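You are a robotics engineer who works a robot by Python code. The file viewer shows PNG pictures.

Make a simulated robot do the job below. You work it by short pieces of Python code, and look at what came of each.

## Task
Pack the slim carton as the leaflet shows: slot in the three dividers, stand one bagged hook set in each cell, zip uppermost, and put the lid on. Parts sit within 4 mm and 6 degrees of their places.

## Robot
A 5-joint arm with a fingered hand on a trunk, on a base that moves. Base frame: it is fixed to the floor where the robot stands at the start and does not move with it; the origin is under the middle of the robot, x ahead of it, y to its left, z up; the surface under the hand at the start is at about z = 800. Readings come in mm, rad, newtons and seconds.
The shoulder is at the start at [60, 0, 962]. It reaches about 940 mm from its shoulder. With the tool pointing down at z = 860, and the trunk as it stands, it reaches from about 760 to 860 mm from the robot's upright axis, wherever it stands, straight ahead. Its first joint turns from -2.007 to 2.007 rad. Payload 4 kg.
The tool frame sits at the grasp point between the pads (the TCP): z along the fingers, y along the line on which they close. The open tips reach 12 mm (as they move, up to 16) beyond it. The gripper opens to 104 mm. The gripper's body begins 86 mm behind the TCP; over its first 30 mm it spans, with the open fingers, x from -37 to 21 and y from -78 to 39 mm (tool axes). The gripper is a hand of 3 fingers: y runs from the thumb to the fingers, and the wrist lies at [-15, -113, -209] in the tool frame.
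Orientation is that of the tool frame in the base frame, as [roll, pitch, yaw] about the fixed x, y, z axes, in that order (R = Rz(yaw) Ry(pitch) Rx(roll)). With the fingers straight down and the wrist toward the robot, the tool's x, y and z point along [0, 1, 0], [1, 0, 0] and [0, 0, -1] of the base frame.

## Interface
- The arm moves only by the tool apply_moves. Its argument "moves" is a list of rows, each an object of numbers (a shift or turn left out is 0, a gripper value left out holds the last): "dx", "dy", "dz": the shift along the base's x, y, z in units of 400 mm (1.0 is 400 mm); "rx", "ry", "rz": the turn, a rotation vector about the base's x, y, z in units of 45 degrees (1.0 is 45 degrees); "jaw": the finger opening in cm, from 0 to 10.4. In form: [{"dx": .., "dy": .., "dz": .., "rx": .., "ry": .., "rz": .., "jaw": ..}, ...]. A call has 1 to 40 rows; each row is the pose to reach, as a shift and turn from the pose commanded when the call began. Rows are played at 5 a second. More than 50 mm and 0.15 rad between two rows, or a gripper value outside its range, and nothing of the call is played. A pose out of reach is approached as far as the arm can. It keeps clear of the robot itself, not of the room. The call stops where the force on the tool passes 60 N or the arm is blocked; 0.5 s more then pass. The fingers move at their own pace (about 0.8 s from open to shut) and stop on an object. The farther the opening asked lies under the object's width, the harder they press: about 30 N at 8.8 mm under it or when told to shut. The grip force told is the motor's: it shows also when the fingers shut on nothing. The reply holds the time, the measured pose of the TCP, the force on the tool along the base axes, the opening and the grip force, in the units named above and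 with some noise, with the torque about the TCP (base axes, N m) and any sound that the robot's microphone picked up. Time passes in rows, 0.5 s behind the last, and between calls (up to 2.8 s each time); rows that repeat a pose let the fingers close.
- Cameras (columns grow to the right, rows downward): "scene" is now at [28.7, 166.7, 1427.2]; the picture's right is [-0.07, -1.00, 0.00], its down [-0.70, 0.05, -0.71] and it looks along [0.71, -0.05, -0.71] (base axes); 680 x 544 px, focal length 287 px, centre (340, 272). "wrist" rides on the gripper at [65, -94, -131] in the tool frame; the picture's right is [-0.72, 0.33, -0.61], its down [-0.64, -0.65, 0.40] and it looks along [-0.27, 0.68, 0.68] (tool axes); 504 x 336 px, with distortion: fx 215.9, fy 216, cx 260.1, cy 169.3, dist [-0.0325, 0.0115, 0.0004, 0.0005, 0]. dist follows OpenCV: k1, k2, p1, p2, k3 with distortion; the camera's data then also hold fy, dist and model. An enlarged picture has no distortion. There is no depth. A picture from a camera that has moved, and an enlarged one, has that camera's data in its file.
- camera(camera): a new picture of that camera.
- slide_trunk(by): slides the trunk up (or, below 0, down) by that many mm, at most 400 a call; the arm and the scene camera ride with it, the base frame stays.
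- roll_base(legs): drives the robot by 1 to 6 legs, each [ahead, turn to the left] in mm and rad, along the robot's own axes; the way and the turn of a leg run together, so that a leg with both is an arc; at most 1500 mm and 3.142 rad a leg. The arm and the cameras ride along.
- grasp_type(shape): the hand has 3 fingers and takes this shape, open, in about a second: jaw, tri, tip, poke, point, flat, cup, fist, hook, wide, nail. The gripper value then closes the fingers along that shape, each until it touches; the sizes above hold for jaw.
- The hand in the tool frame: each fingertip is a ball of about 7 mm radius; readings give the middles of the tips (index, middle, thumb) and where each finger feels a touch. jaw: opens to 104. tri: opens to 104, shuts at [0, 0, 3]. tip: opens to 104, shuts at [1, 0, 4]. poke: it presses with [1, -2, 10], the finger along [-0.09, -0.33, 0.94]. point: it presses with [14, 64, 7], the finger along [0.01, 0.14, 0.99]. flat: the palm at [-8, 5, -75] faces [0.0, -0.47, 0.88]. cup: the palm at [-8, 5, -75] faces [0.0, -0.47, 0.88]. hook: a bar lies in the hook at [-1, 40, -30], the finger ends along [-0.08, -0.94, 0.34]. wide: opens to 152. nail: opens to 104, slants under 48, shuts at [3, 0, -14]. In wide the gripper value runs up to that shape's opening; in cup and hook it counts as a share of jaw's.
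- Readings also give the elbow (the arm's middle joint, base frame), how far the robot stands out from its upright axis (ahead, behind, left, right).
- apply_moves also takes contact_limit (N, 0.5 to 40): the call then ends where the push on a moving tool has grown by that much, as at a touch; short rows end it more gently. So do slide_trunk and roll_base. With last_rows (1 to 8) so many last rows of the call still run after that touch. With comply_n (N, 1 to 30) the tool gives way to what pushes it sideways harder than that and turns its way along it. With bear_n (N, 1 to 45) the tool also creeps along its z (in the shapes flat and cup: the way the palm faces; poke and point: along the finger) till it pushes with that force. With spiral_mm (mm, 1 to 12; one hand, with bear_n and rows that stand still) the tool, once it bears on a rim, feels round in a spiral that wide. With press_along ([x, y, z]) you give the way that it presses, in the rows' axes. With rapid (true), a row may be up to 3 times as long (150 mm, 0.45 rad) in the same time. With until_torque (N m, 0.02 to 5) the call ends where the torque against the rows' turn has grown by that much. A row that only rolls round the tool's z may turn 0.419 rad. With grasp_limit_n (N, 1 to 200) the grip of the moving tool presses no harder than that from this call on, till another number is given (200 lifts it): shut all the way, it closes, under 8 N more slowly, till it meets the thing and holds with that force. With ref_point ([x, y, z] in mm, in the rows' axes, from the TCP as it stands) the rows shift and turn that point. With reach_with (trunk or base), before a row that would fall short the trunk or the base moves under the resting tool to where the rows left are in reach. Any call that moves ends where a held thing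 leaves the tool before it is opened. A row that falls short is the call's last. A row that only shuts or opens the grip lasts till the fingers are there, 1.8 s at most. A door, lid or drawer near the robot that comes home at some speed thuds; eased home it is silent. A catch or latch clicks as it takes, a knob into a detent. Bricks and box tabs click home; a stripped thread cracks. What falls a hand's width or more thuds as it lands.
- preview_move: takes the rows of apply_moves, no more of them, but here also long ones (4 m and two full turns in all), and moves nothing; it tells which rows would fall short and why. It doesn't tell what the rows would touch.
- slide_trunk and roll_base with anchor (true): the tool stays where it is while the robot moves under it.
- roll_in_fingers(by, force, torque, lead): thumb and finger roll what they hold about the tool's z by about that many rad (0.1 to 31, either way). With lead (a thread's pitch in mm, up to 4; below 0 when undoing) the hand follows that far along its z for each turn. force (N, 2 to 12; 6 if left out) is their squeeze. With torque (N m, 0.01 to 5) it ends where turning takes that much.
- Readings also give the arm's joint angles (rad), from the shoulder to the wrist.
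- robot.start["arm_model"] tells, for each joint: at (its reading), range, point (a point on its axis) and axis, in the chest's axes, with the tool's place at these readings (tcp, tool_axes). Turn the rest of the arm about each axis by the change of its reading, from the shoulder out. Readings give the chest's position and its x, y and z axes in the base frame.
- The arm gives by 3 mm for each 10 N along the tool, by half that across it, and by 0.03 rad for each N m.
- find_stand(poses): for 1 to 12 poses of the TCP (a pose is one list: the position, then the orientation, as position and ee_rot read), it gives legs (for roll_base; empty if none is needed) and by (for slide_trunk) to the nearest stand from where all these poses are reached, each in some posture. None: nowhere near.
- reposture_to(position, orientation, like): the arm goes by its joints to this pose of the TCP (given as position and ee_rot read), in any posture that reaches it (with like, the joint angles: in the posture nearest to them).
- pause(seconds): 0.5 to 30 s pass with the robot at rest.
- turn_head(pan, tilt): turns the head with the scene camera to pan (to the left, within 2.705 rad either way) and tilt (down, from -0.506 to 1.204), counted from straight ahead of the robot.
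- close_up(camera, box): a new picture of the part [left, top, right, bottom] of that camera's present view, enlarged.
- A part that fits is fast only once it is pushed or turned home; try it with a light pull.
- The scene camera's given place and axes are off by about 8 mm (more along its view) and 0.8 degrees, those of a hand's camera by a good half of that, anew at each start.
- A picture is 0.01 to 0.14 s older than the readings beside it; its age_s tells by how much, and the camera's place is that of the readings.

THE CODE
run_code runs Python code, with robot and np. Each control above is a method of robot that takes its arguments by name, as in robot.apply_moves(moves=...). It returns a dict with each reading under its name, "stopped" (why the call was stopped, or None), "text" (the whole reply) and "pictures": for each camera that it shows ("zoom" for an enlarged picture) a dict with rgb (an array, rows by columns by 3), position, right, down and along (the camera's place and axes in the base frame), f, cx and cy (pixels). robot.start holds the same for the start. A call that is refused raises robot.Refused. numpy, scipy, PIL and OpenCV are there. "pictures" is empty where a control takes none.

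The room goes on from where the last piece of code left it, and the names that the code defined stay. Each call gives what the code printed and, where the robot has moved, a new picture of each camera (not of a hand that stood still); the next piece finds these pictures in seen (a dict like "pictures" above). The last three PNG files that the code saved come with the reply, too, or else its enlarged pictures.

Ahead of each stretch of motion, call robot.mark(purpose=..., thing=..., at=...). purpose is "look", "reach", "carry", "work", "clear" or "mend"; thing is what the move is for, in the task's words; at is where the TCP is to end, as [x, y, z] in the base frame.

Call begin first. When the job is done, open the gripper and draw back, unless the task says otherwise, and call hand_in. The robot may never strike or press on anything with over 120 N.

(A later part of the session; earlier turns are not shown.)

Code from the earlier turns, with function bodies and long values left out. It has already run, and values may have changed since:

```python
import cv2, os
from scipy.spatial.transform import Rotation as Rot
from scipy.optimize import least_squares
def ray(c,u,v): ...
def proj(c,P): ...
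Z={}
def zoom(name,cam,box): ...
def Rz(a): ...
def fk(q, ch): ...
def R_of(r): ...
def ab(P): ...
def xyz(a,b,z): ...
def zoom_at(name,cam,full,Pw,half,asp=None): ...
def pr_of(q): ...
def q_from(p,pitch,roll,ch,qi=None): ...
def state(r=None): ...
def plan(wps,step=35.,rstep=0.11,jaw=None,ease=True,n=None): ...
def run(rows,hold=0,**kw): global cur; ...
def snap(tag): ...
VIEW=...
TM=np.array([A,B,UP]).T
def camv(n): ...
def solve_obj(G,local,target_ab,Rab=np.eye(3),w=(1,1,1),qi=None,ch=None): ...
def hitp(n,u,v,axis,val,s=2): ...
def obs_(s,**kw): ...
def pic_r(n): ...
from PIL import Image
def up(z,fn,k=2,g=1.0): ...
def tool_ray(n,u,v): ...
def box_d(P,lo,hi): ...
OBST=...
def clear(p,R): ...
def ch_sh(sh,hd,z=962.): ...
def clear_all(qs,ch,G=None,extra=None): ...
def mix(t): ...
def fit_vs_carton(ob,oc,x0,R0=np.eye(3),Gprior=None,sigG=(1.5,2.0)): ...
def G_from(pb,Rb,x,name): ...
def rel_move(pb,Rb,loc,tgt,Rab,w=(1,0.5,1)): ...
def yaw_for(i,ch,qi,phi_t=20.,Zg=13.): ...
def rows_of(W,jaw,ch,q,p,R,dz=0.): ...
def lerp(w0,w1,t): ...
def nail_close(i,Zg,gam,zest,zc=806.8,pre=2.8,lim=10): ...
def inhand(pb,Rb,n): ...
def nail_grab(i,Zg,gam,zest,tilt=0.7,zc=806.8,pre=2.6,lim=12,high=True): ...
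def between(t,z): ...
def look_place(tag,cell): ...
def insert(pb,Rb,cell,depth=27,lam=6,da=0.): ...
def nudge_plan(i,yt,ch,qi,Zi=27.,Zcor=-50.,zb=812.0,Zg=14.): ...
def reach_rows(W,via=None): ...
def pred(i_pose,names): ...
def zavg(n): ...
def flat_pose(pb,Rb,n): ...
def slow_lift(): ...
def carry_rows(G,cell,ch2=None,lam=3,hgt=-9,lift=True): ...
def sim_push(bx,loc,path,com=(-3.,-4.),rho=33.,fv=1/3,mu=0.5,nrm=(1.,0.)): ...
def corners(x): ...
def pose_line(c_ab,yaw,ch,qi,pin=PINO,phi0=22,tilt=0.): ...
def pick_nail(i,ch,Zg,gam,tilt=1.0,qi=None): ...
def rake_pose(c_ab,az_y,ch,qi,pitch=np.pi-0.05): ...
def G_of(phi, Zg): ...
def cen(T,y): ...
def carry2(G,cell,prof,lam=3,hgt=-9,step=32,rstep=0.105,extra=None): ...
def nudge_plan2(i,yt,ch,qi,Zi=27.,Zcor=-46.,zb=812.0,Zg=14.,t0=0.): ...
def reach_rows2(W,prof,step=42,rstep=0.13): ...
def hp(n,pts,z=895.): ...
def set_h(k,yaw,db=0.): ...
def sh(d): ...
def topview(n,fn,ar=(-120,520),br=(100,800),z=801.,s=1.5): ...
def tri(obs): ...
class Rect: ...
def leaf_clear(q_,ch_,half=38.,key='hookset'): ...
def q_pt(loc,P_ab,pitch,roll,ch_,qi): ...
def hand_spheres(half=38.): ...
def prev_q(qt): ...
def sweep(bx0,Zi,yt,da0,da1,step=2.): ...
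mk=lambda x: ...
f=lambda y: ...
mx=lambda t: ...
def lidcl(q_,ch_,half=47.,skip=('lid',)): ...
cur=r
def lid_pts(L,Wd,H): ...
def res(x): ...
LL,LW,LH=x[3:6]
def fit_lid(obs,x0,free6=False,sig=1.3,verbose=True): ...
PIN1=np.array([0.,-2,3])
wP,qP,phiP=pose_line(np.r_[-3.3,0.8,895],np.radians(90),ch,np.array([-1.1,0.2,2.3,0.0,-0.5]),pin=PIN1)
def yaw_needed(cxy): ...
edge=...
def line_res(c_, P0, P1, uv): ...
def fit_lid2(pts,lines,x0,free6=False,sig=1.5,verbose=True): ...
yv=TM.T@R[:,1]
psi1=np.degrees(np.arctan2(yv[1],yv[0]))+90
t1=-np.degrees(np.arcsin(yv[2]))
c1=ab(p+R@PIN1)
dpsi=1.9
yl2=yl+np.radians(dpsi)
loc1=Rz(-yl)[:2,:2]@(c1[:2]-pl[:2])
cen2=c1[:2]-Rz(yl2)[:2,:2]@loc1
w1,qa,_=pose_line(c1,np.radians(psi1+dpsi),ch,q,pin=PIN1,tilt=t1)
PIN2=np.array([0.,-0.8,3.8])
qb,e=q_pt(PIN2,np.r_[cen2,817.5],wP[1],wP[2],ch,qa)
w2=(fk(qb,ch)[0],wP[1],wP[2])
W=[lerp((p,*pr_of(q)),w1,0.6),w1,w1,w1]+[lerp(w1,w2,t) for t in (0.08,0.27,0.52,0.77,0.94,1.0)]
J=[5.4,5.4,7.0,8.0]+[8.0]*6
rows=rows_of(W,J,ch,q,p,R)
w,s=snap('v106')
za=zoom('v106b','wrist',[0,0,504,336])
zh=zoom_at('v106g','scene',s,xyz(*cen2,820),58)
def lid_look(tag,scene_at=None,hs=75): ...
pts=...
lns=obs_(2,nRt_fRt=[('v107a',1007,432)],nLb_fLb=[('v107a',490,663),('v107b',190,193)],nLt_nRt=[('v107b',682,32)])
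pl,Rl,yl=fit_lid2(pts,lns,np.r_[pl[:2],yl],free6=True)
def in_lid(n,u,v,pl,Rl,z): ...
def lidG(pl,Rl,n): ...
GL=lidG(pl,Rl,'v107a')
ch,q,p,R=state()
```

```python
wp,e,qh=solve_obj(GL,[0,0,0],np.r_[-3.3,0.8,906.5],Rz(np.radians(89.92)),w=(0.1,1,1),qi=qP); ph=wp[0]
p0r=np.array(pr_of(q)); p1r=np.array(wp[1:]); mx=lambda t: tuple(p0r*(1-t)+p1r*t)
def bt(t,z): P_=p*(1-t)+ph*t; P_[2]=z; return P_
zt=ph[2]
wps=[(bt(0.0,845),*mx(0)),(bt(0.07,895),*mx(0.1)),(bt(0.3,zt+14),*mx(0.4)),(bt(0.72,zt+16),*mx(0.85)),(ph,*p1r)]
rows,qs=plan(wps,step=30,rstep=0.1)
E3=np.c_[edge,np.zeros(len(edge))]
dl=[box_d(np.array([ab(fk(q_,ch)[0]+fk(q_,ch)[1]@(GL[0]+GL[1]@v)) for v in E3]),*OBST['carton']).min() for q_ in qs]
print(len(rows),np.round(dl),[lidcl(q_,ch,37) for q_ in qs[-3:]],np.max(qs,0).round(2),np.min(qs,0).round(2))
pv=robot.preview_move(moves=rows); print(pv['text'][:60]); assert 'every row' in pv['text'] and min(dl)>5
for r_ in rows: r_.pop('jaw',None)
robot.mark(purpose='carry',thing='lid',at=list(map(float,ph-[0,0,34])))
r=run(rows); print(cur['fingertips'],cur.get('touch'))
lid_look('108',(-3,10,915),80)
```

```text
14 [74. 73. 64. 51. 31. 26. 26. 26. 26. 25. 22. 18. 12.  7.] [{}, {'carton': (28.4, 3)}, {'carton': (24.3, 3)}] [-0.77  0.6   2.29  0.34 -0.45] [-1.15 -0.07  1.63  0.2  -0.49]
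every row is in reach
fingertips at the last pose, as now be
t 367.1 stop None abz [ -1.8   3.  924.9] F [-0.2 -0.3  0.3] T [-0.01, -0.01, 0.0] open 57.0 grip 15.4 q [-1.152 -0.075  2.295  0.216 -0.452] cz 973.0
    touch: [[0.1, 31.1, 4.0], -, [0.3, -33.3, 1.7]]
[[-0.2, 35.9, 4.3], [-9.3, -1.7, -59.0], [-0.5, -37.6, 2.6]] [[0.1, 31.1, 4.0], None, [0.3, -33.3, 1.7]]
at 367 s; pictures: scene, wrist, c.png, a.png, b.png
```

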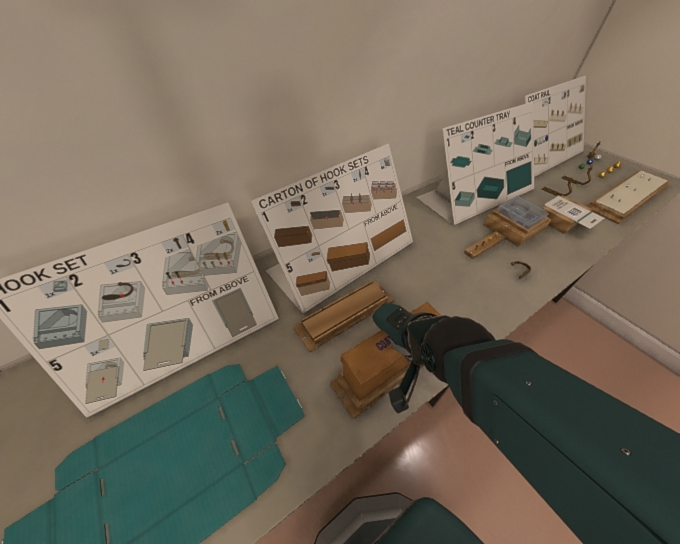

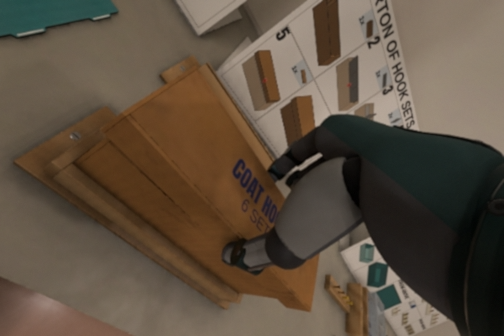

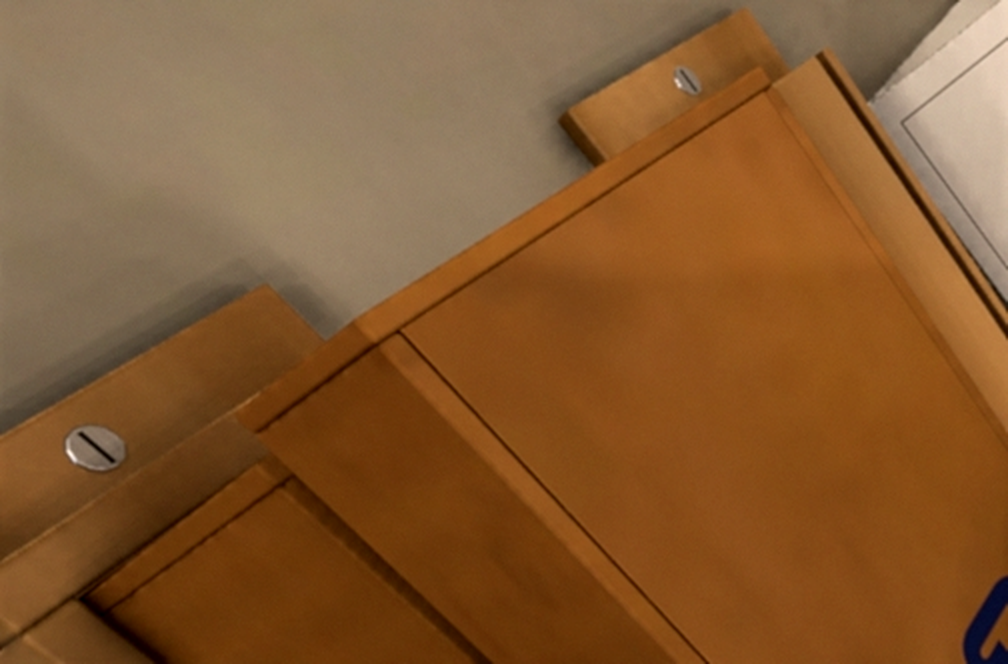

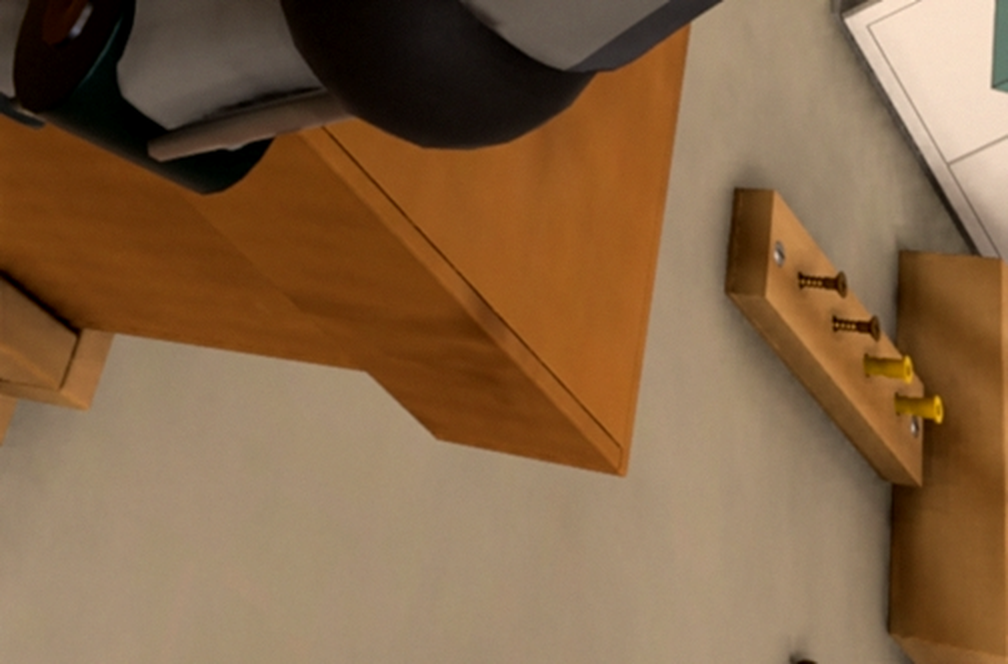

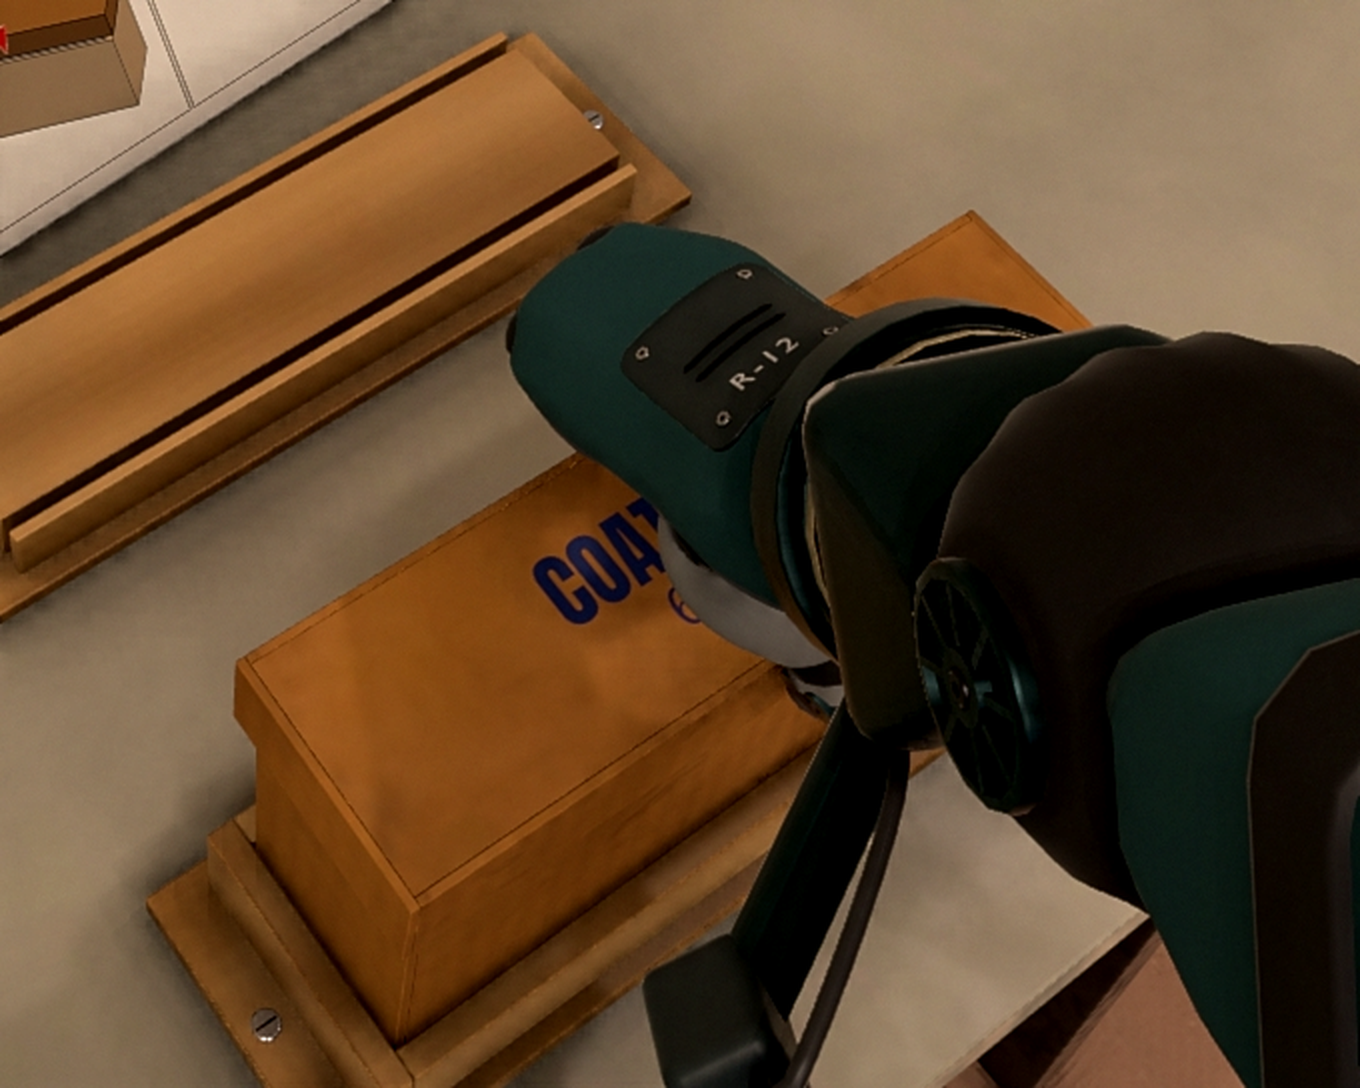

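```python
def up_c(z,fn,lo=2,hi=99):
    im=z['rgb'].astype(float); a_,b_=np.percentile(im.mean(2),[lo,hi]); g=np.clip((im-a_*0.6)/(b_*1.25-a_*0.6),0,1)**0.8
    Image.fromarray((g*255).astype(np.uint8)).resize((im.shape[1]*2,im.shape[0]*2),Image.LANCZOS).save(fn)
z1=zoom('v108c','wrist',[68,112,152,168]); up_c(z1,'/tmp/c.png'); VIEW['v108c']='108w'
z2=zoom('v108d','wrist',[228,262,318,322]); up_c(z2,'/tmp/a.png'); VIEW['v108d']='108w'
z3=zoom_at('v108e','scene',Z['v108s'],xyz(-6,108,890),30); up_c(z3,'/tmp/b.png'); VIEW['v108e']='108s'
```

```text
at 367 s; pictures: c.png, a.png, b.png
```

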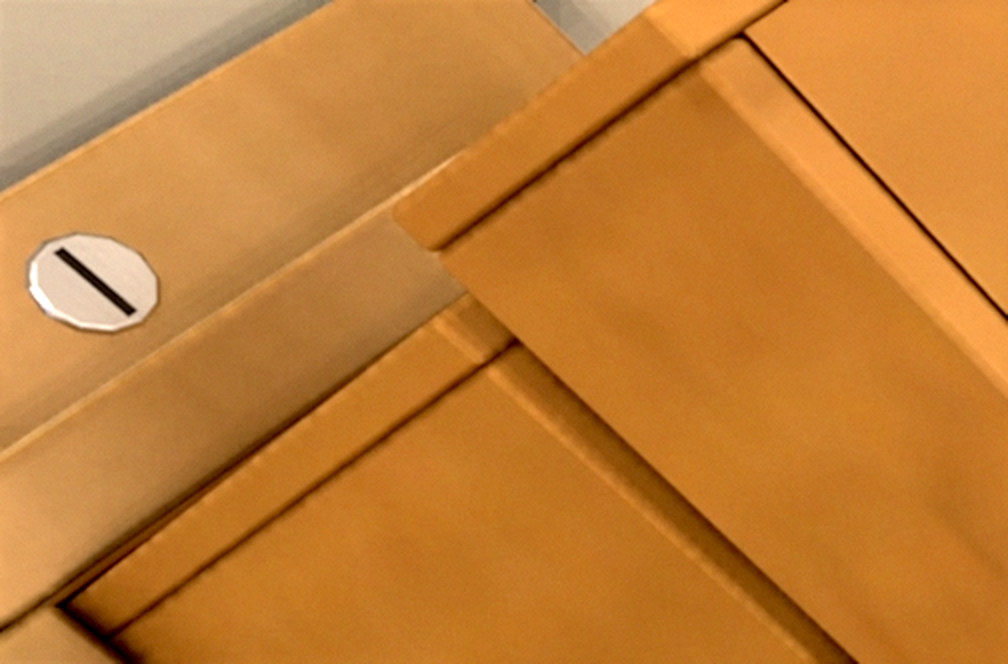

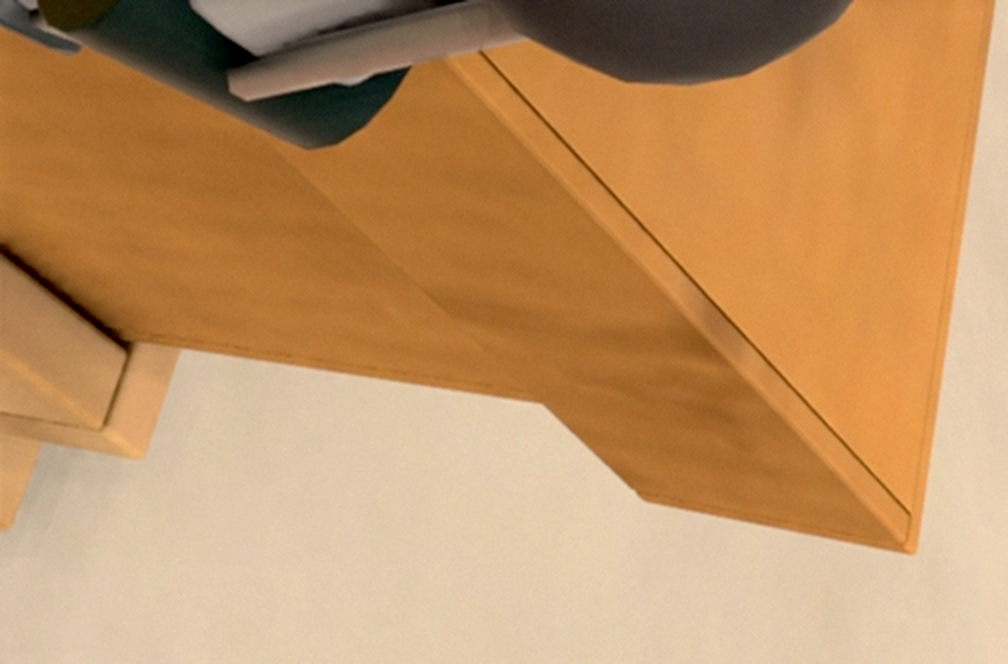

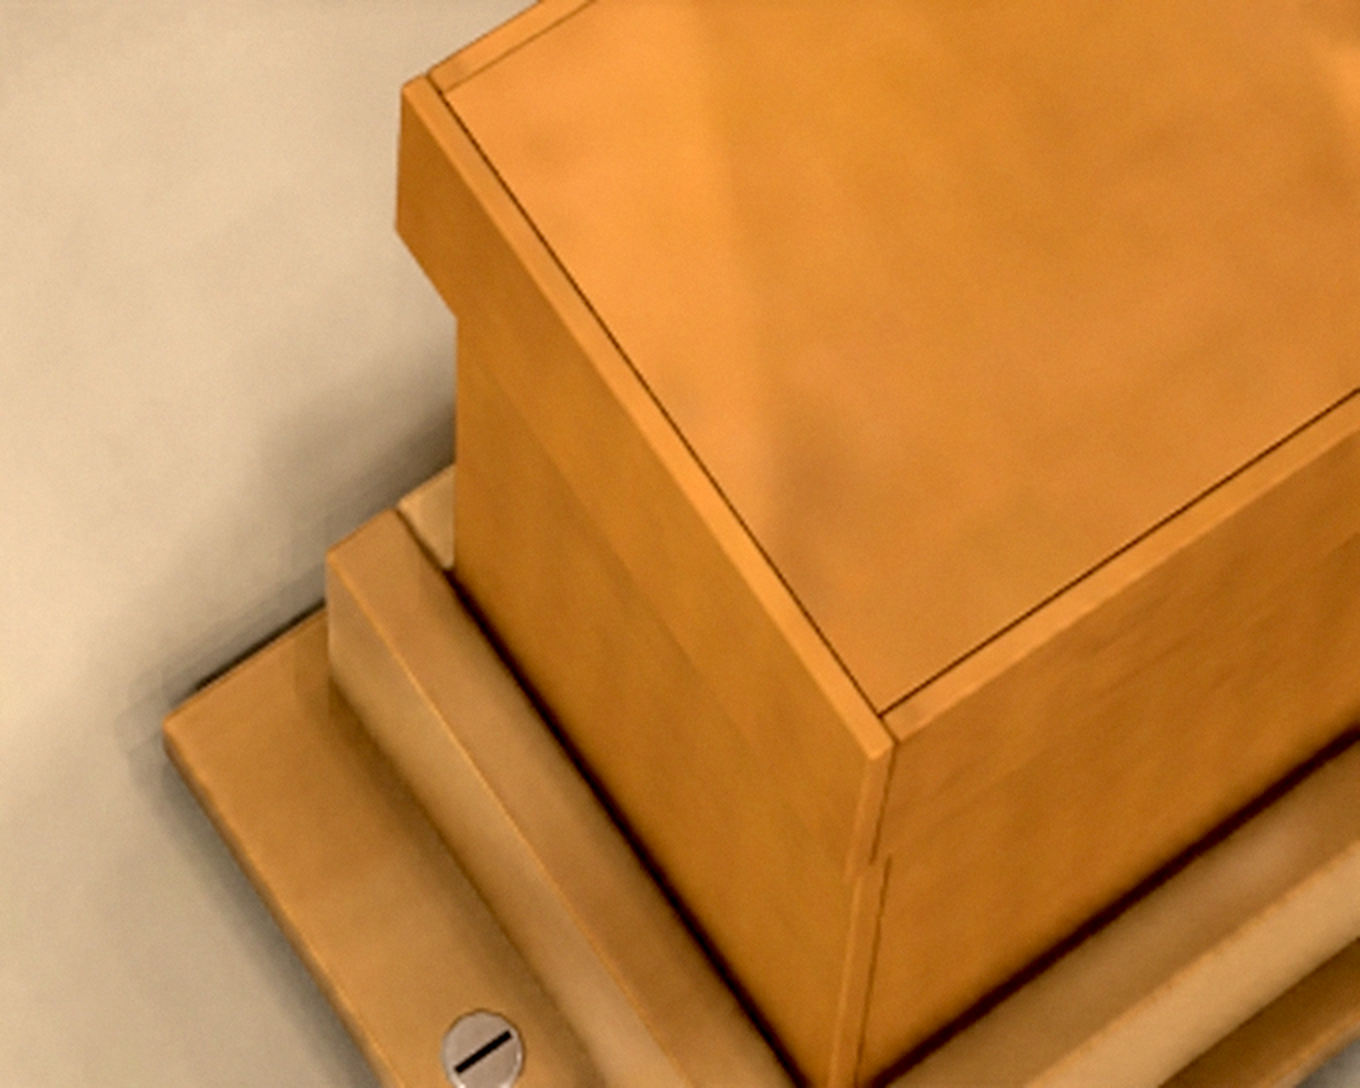

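```python
CW,CL=56.9,211.3
CB={k+t_:np.array([-3.3+sa*CW/2,0.8+sb*CL/2,z]) for k,sa,sb in (('nL',-1,1),('fL',1,1),('nR',-1,-1),('fR',1,-1)) for t_,z in (('t',896.5),('b',810.))}
def fit_joint(lp,ll,cp,cl,x0,tie={},sig=(1.5,0.4),verbose=True):
    M=lid_pts(LL,LW,LH); names={n for o in (lp,ll,cp,cl) for k in o for n,_,_ in o[k]}|{n for k in tie for n,_,_ in tie[k][1]}
    cams={n:camv(n) for n in names}; vs=sorted({VIEW[n] for n in names}); nv=len(vs); tk=list(tie); c0=np.array([-3.3,0.8,896.5])
    def pose(x): return x[:3],Rot.from_rotvec(x[3:6]).as_matrix()@Rz(np.pi/2)
    def res(x):
        p_,R_=pose(x); T={v:(x[6+6*j:9+6*j],Rot.from_rotvec(x[9+6*j:12+6*j]).as_matrix()) for j,v in enumerate(vs)}
        Wd=lambda P_,n: xyz(*(c0+T[VIEW[n]][0]+T[VIEW[n]][1]@(P_-c0)))
        o=[proj(cams[n],Wd(p_+R_@M[k],n))[0]-[u,v] for k in lp for n,u,v in lp[k]]
        o.append([line_res(cams[n],Wd(p_+R_@M[k[:3]],n),Wd(p_+R_@M[k[4:]],n),(u,v)) for k in ll for n,u,v in ll[k]])
        o+=[proj(cams[n],Wd(CB[k],n))[0]-[u,v] for k in cp for n,u,v in cp[k]]
        o.append([line_res(cams[n],Wd(CB[k[:3]],n),Wd(CB[k[4:]],n),(u,v)) for k in cl for n,u,v in cl[k]])
        o+=[proj(cams[n],Wd(np.r_[x[6+6*nv+2*j:8+6*nv+2*j],tie[k][0][2]],n))[0]-[u,v] for j,k in enumerate(tk) for n,u,v in tie[k][1]]
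        for j,v in enumerate(vs): o.append(x[6+6*j:9+6*j]/sig[0]); o.append(np.degrees(x[9+6*j:12+6*j])/(sig[1] if v[-1]=='w' else 0.15))
        return np.concatenate(o)
    xx=np.r_[x0,np.zeros(6*nv),np.concatenate([tie[k][0][:2] for k in tk]) if tk else []]
    s_=least_squares(res,xx); x=s_.x; p_,R_=pose(x); cov=np.linalg.inv(s_.jac.T@s_.jac)
    if verbose:
        print('lid centre',(p_-c0).round(2),'rot',np.degrees(x[3:6]).round(2),'sd',np.sqrt(np.diag(cov))[:3].round(2),np.degrees(np.sqrt(np.diag(cov))[3:6]).round(2))
        print('left end',(p_+R_@[LL/2,0,0]-c0-[0,LL/2,0]).round(1),'right end',(p_+R_@[-LL/2,0,0]-c0+[0,LL/2,0]).round(1))
        print({v:np.r_[x[6+6*j:9+6*j],np.degrees(x[9+6*j:12+6*j])].round(2).tolist() for j,v in enumerate(vs)}); print('res',res(x).round(1))
    return p_,R_,x,vs
lp=obs_(2,fLb=[('v108c',391,211),('v108e',846,881)],fLt=[('v108c',643,14),('v108e',872,761)],fRt=[('v108a',758,66),('v108e',402,87)],fRb=[('v108e',395,229)],nLt=[('v108d',915,554)],nLb=[('v108d',645,501)],nRt=[('v108h',972,209)])
ll=obs_(2,nLb_fLb=[('v108c',858,663),('v108d',545,403),('v108d',268,142)],nLt_nRt=[('v108d',995,2),('v108h',1092,325)],nRt_fRt=[('v108a',1007,436)],fLb_fRb=[('v108e',457,319)])
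cp=obs_(2,nLt=[('v108c',429,323),('v102h',386,955)],fLt=[('v102h',225,730)],fRt=[('v102h',938,258)],nRt=[('v102h',1114,431)])
cl=obs_(2,nLt_nLb=[('v108c',55,607),('v108e',853,890),('v108e',829,1086)],nLt_nRt=[('v108c',795,663)],nRt_nRb=[('v108d',183,349),('v108d',545,403)],fLt_fLb=[('v108e',457,320),('v108e',454,565)])
tie={'screw':((-3,123,808.),[('v108e',241,526),('v102h',117.5,513.5)]),'plate':((40,131,807.),[('v108e',81.5,360),('v102h',54,450)]),'rack':((128,-130,805.),[('v108h',345.5,98),('v102h',341,77.5)])}
pl,Rl,x,vs=fit_joint(lp,ll,cp,cl,np.r_[-3.3,0.8,906,0.03,0,0],tie)
```

```text
lid centre [-1.1   0.06  9.91] rot [ 1.07 -1.24 -0.67] sd [0.16 0.1  0.49] [0.12 0.2  0.07]
left end [ 0.2  0.  12. ] right end [-2.4  0.1  7.9]
{'102s': [0.45, 1.42, 0.32, 0.08, -0.01, -0.02], '108s': [1.3, 1.18, -1.11, 0.0, -0.01, -0.11], '108w': [0.56, 0.52, 0.35, 0.29, 0.1, -0.16]}
res [-1.4  0.9 -1.  -0.5  0.4 -0.5 -0.8 -1.3  0.3  0.2  1.2  2.   0.9  0.4 -0.8  0.6 -0.3 -1.2  1.2 -0.9 -1.   0.4 -0.6 -0.6 -1.4 -0.3 -0.5 -0.9  1.1 -0.2  0.2
 -0.1  0.4 -0.4  0.6  0.1 -0.7  0.7  1.4 -0.1  1.9  0.3  0.7 -1.6 -0.7 -0.1 -0.3  0.3  0.6 -0.2  0.5  0.5 -1.2 -0.2  0.   0.2 -0.   0.3  0.9  0.2  0.5 -0.
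 -0.1  0.9  0.8 -0.7  0.  -0.1 -0.7  0.4  0.3  0.2  0.7  0.2 -0.4]
at 367 s; pictures: none, as the robot has not moved
```

```python
wp,Gc=rel_move(pl,Rl,[0,0,0],[-3.3,0.8,900.3],Rz(np.pi/2),w=(0.1,1,1))
ch,q,p,R=state(); W=[lerp((p,*pr_of(q)),wp,0.6),wp]
r=run(rows_of(W,None,ch,q,p,R),contact_limit=2.5); print(cur['fingertips'],cur.get('touch'))
def lid_look2(t):
    w,s=snap('v'+t); VIEW['v'+t+'w']=t+'w'; VIEW['v'+t+'s']=t+'s'
    z1=zoom('v'+t+'c','wrist',[68,112,152,168]); up_c(z1,'/tmp/c.png'); VIEW['v'+t+'c']=t+'w'
    z2=zoom('v'+t+'d','wrist',[228,262,318,322]); up_c(z2,'/tmp/a.png'); VIEW['v'+t+'d']=t+'w'
    z3=zoom_at('v'+t+'e','scene',s,xyz(-6,108,890),30); up_c(z3,'/tmp/b.png'); VIEW['v'+t+'e']=t+'s'
    zoom('v'+t+'a','wrist',[60,55,240,175]); VIEW['v'+t+'a']=t+'w'
    zoom_at('v'+t+'h','scene',s,xyz(-3,10,915),80); VIEW['v'+t+'h']=t+'s'
lid_look2('109')
```

```text
shift [ 1.5 -0.  -6.2] q [-1.15 -0.05  2.28  0.22 -0.46] err [ 1.1 -0.   0. ] {'carton': (23.5, 3), 'holder': (113.0, 3), 'table': (119.5, 3), 'rack': (136.4, 1), 'board': (440.9, 0), 'screws': (456.7, 0), 'lid': (409.9, 1), 'fence': (93.0, 3), 'rackplate': (148.4, 1)}
t 368.0 stop None abz [ -1.    2.  919.5] F [ 0.1 -0.6 -0.6] T [-0.01, 0.0, -0.03] open 57.0 grip 14.9 q [-1.155 -0.052  2.285  0.222 -0.464] cz 973.0
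    touch: [[-0.7, 31.4, 4.0], -, [0.6, -33.4, 3.3]]
[[-0.2, 35.9, 4.3], [-9.3, -1.7, -59.0], [-0.5, -37.6, 2.6]] [[-0.7, 31.4, 4.0], None, [0.6, -33.4, 3.3]]
at 368 s; pictures: scene, wrist, c.png, a.png, b.png
```

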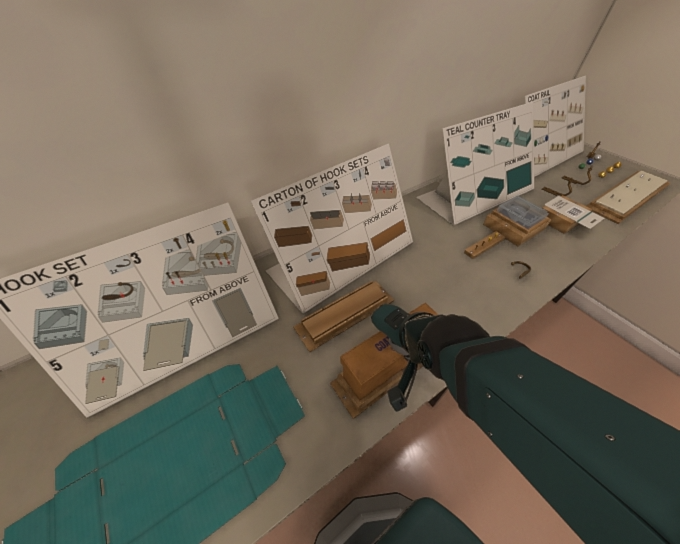

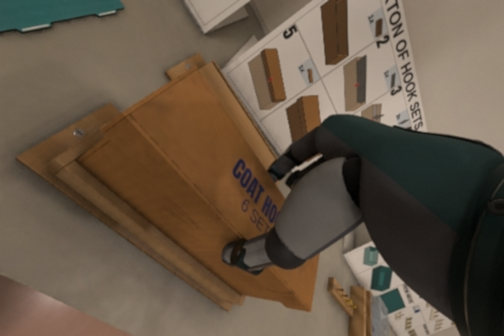

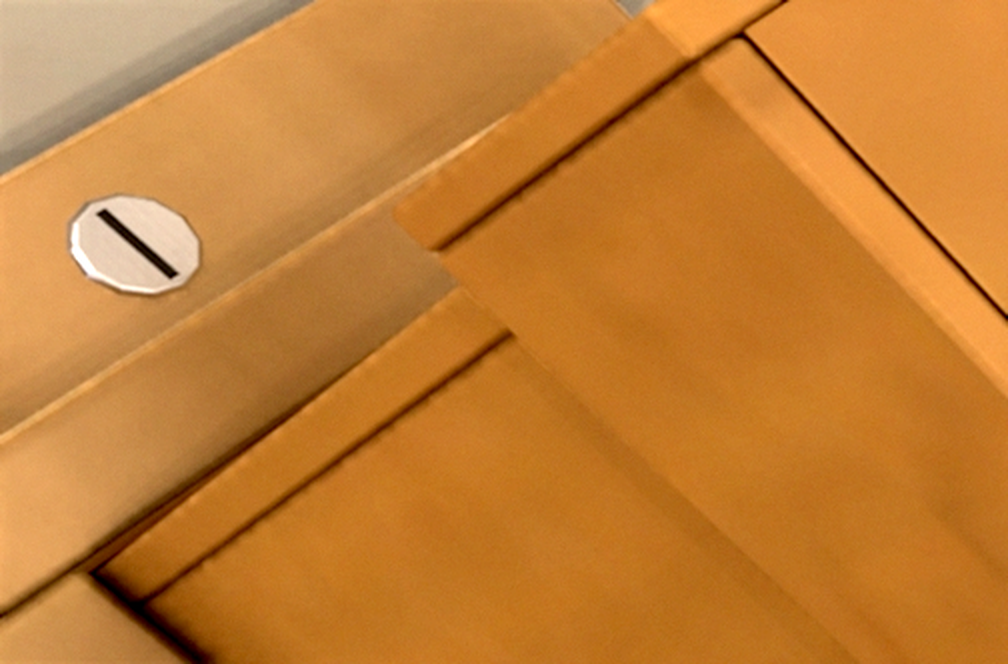

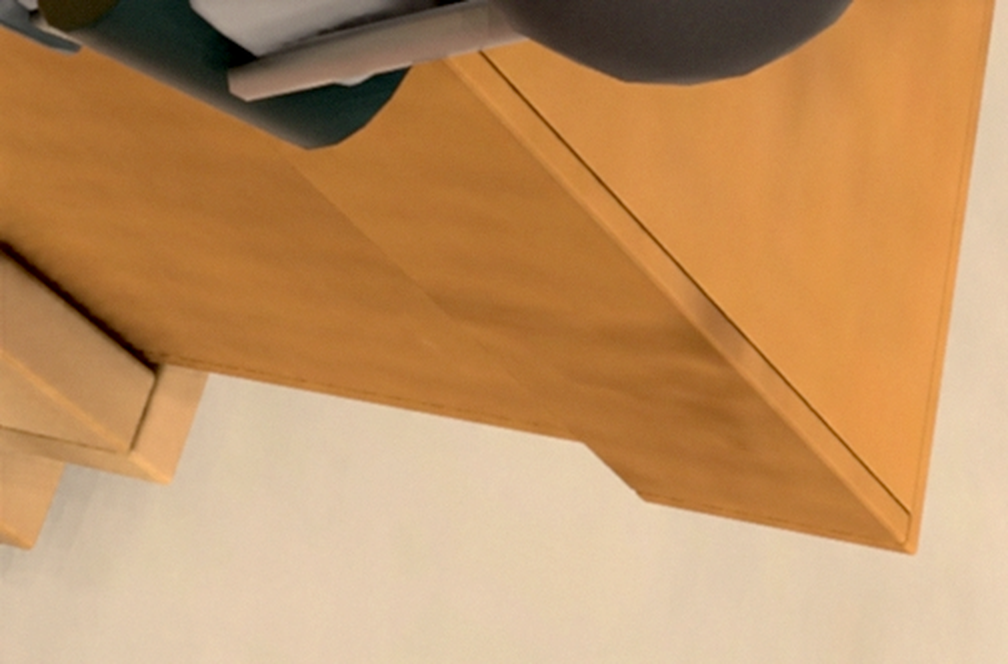

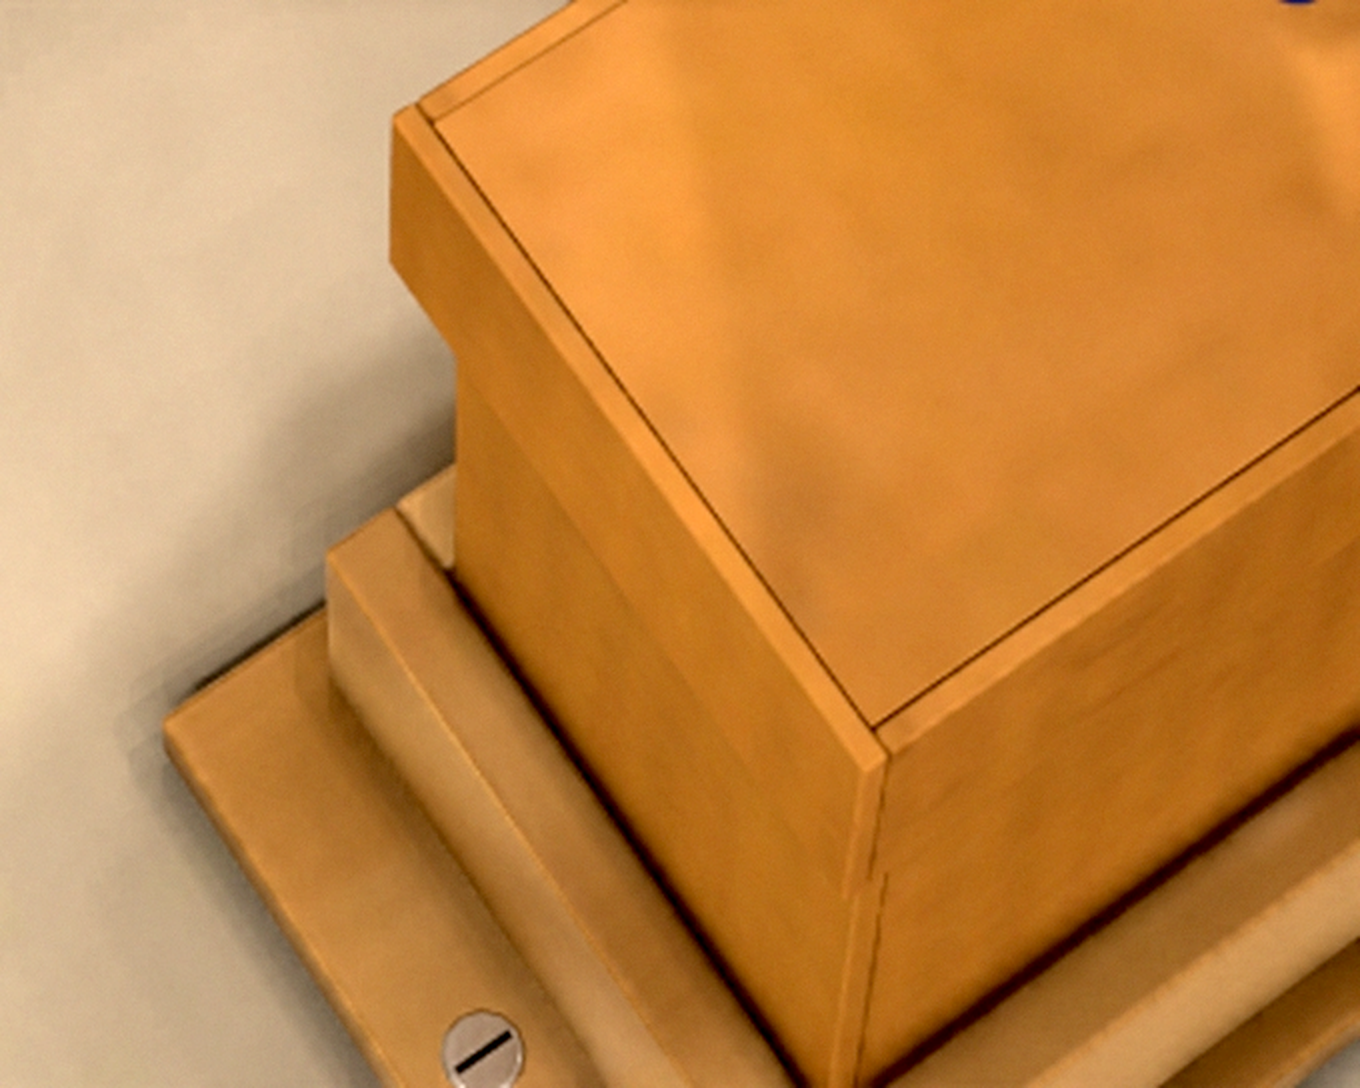

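```python
def track(n0,n1,u,v,hw=9,sr=25):
    a0=cv2.resize(Z[n0]['rgb'],None,fx=2,fy=2,interpolation=cv2.INTER_CUBIC); a1=cv2.resize(Z[n1]['rgb'],None,fx=2,fy=2,interpolation=cv2.INTER_CUBIC)
    h=2*hw; S=2*sr; t=a0[v-h:v+h,u-h:u+h]; m=cv2.matchTemplate(a1[v-h-S:v+h+S,u-h-S:u+h+S],t,cv2.TM_CCOEFF_NORMED); _,mx_,_,l=cv2.minMaxLoc(m); return (u+l[0]-S,v+l[1]-S),round(mx_,3)
nR,sc=track('v108h','v109h',972,209); print(nR,sc)
lp=obs_(2,fLb=[('v109c',391,211),('v109e',843,899)],fLt=[('v109c',643,14),('v109e',866,773)],fRt=[('v109a',758,66),('v109e',393,115)],fRb=[('v109e',389,262)],nLt=[('v109d',915,554)],nLb=[('v109d',645,501)],nRt=[('v109h',*nR)])
ll=obs_(2,nLb_fLb=[('v109c',858,663),('v109d',584,442)],nLt_nRt=[('v109d',995,2)],nRt_fRt=[('v109a',1007,436)],fLb_fRb=[('v109e',456,357)])
cp=obs_(2,nLt=[('v102h',386,955)],fLt=[('v102h',225,730)],fRt=[('v102h',938,258)],nRt=[('v102h',1114,431)])
cl=obs_(2,nLt_nLb=[('v109c',87,573),('v109c',457,287),('v109e',853,905),('v109e',829,1086)],nRt_nRb=[('v109d',209,372),('v109d',584,442)],fLt_fLb=[('v109e',456,358),('v109e',454,565)])
tie={'screw':((-3,123,807.5),[('v109e',241,526),('v102h',117.5,513.5),('v109c',67.5,122)]),'plate':((40,131,807.),[('v109e',81.5,360),('v102h',54,450)]),'rack':((128,-130,805.),[('v109h',345.5,98),('v102h',341,77.5)])}
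pl,Rl,x,vs=fit_joint(lp,ll,cp,cl,np.r_[-3.3,0.8,900,0.02,0,0],tie)
```

```text
(955, 215) 0.985
lid centre [ 0.7  -0.11  2.72] rot [ 1.12 -0.05 -0.01] sd [0.16 0.11 0.78] [0.13 0.19 0.07]
left end [ 0.7 -0.1  4.9] right end [ 0.7 -0.1  0.6]
{'102s': [0.41, 1.48, 0.47, 0.07, -0.02, -0.02], '109s': [0.85, 1.52, 0.67, 0.03, 0.03, -0.08], '109w': [0.46, 0.42, -0.11, 0.26, -0.03, -0.14]}
res [-1.3  0.8 -0.4 -0.7  0.4 -0.6 -0.9 -1.1  0.3  0.2  0.7  2.4  0.9  0.1 -0.7  0.6 -0.3 -1.1  1.4 -0.5 -1.1 -0.3 -0.6 -0.3 -0.9 -0.2  0.2 -0.2  0.4 -0.4  0.5
  0.2 -0.7  0.9  0.   0.9  0.4  0.2  0.5 -1.4 -0.9 -0.1 -0.4  0.3  0.5 -0.1  0.  -0.3  0.5  0.6 -1.2 -0.  -0.3  0.   0.3  0.3  1.   0.3  0.5 -0.2 -0.1  0.6
  1.   0.4  0.2  0.2 -0.6  0.3  0.3 -0.1  0.6 -0.1 -0.3]
at 368 s; pictures: none, as the robot has not moved
```

```python
ch,q,p,R=state(); pr=pr_of(q); z0=ab(np.array(cur['position']))[2]
W=[(p+xyz(-0.7,0.1,-d)-xyz(0,0,0),*pr) for d in (0,1.5,4,8,13,18,23,27,30)]
robot.mark(purpose='carry',thing='lid',at=list(map(float,W[-2][0])))
r=run(rows_of(W,None,ch,q,p,R),contact_limit=4); print(cur['fingertips'],cur.get('touch'),'down by',round(z0-ab(np.array(cur['position']))[2],1),[l for l in r['text'].split('\n') if 'sound' in l or 'click' in l or 'stop' in l])
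lid_look2('110')
```

```text
t 370.5 stop stopped in row 9: the force on the tool changed by as much as was asked; the commanded pose now lies on the row's line, as far along as the tool got abz [ -1.    1.6 890.9] F [-0.1 -0.6  2.8] T [-0.03, -0.07, 0.01] open 57.0 grip 15.0 q [-1.155 -0.002  2.323  0.133 -0.464] cz 973.0
    touch: [[-0.3, 31.5, 4.0], -, [-0.1, -32.9, 3.1]]
[[-0.6, 35.0, 3.9], [-9.3, -1.7, -59.0], [-0.5, -37.6, 2.6]] [[-0.3, 31.5, 4.0], None, [-0.1, -32.9, 3.1]] down by 28.6 ["stopped in row 9: the force on the tool changed by as much as was asked; the commanded pose now lies on the row's line, as far along as the tool got"]
at 371 s; pictures: scene, wrist, c.png, a.png, b.png
```

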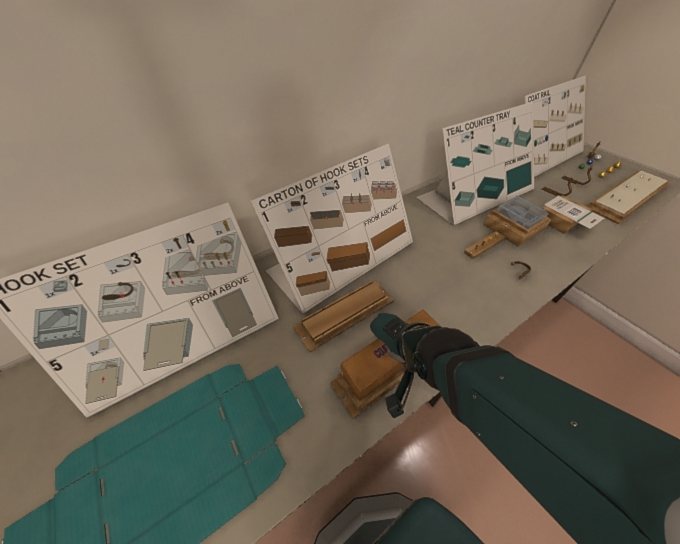

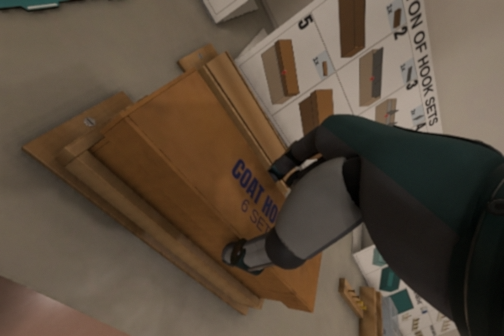

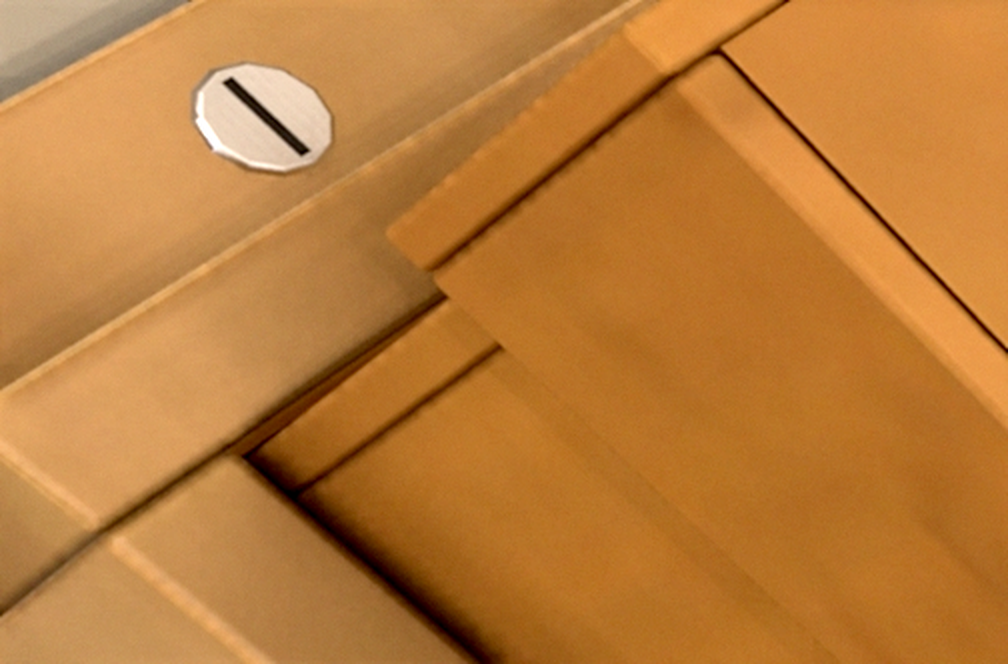

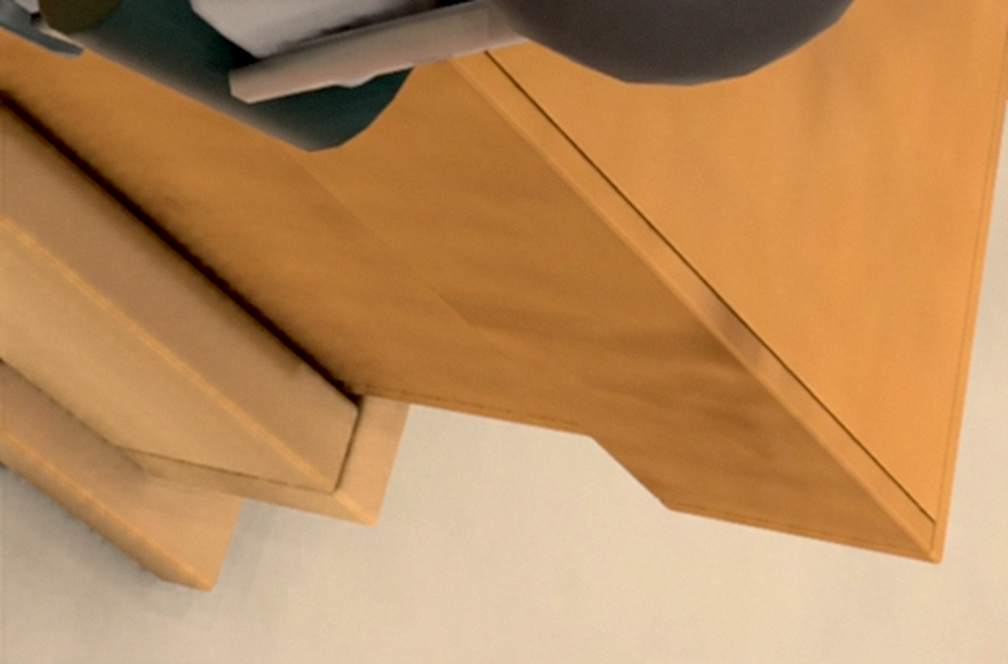

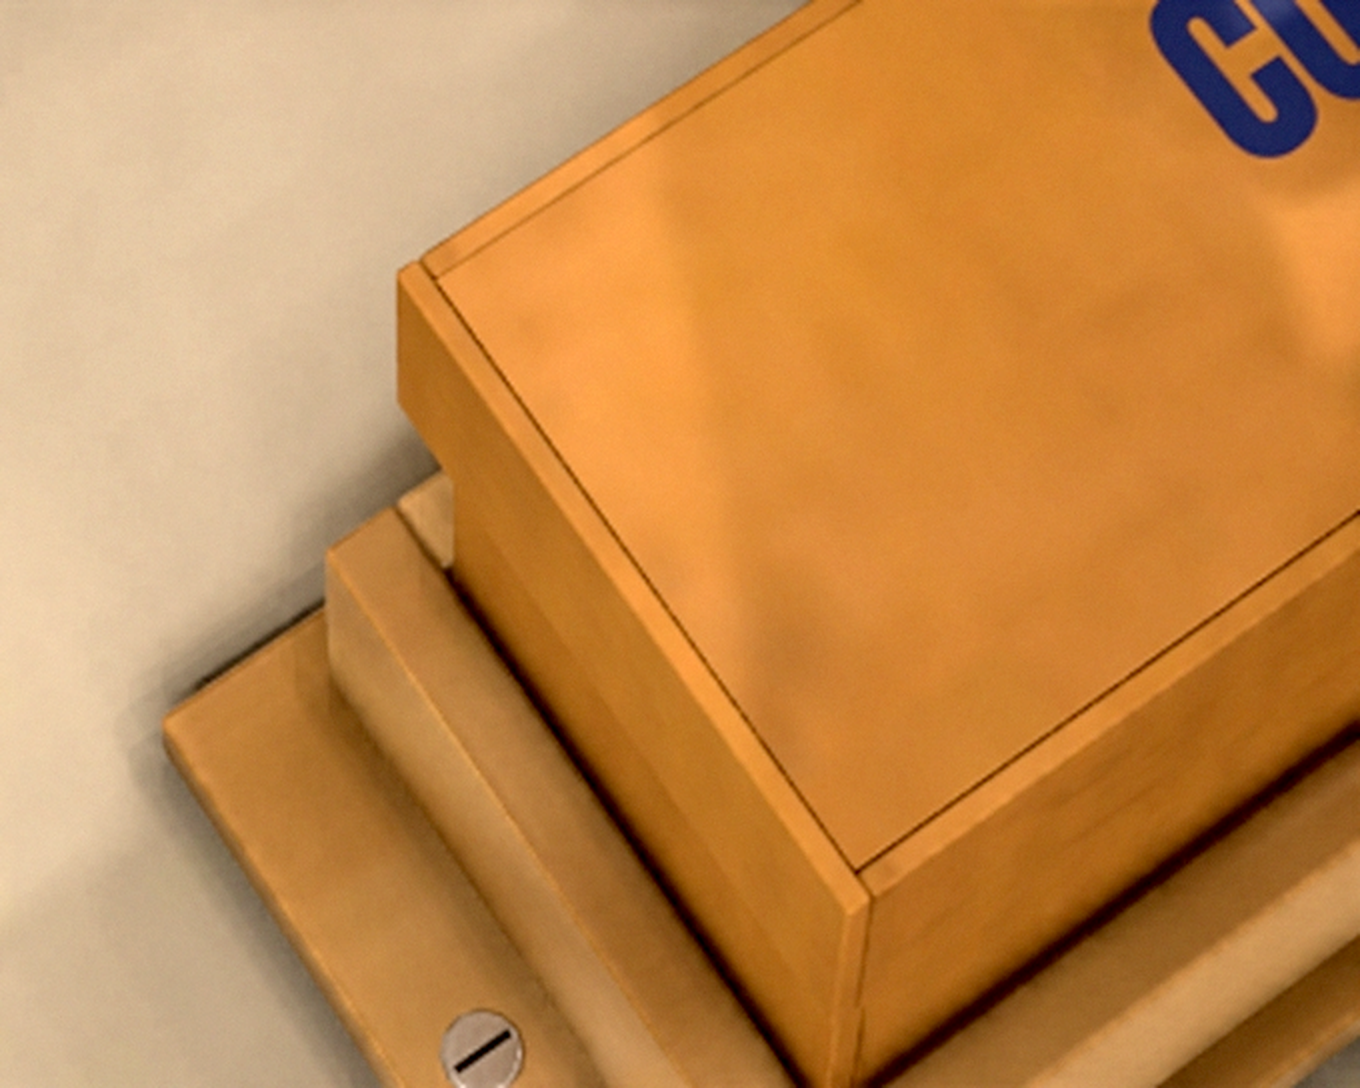

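```python
import inspect
w,s=snap('111')
from PIL import Image
Image.fromarray(w['rgb']).resize((1008,672),Image.LANCZOS).save('/tmp/a.png')
z=zoom_at('p111s','scene',s,xyz(-3,0,880),80); Image.fromarray(z['rgb']).save('/tmp/b.png')
z=zoom_at('p111t','scene',s,xyz(280,0,930),130); Image.fromarray(z['rgb']).save('/tmp/c.png')
```

```text
at 371 s; pictures: a.png, b.png, c.png
```

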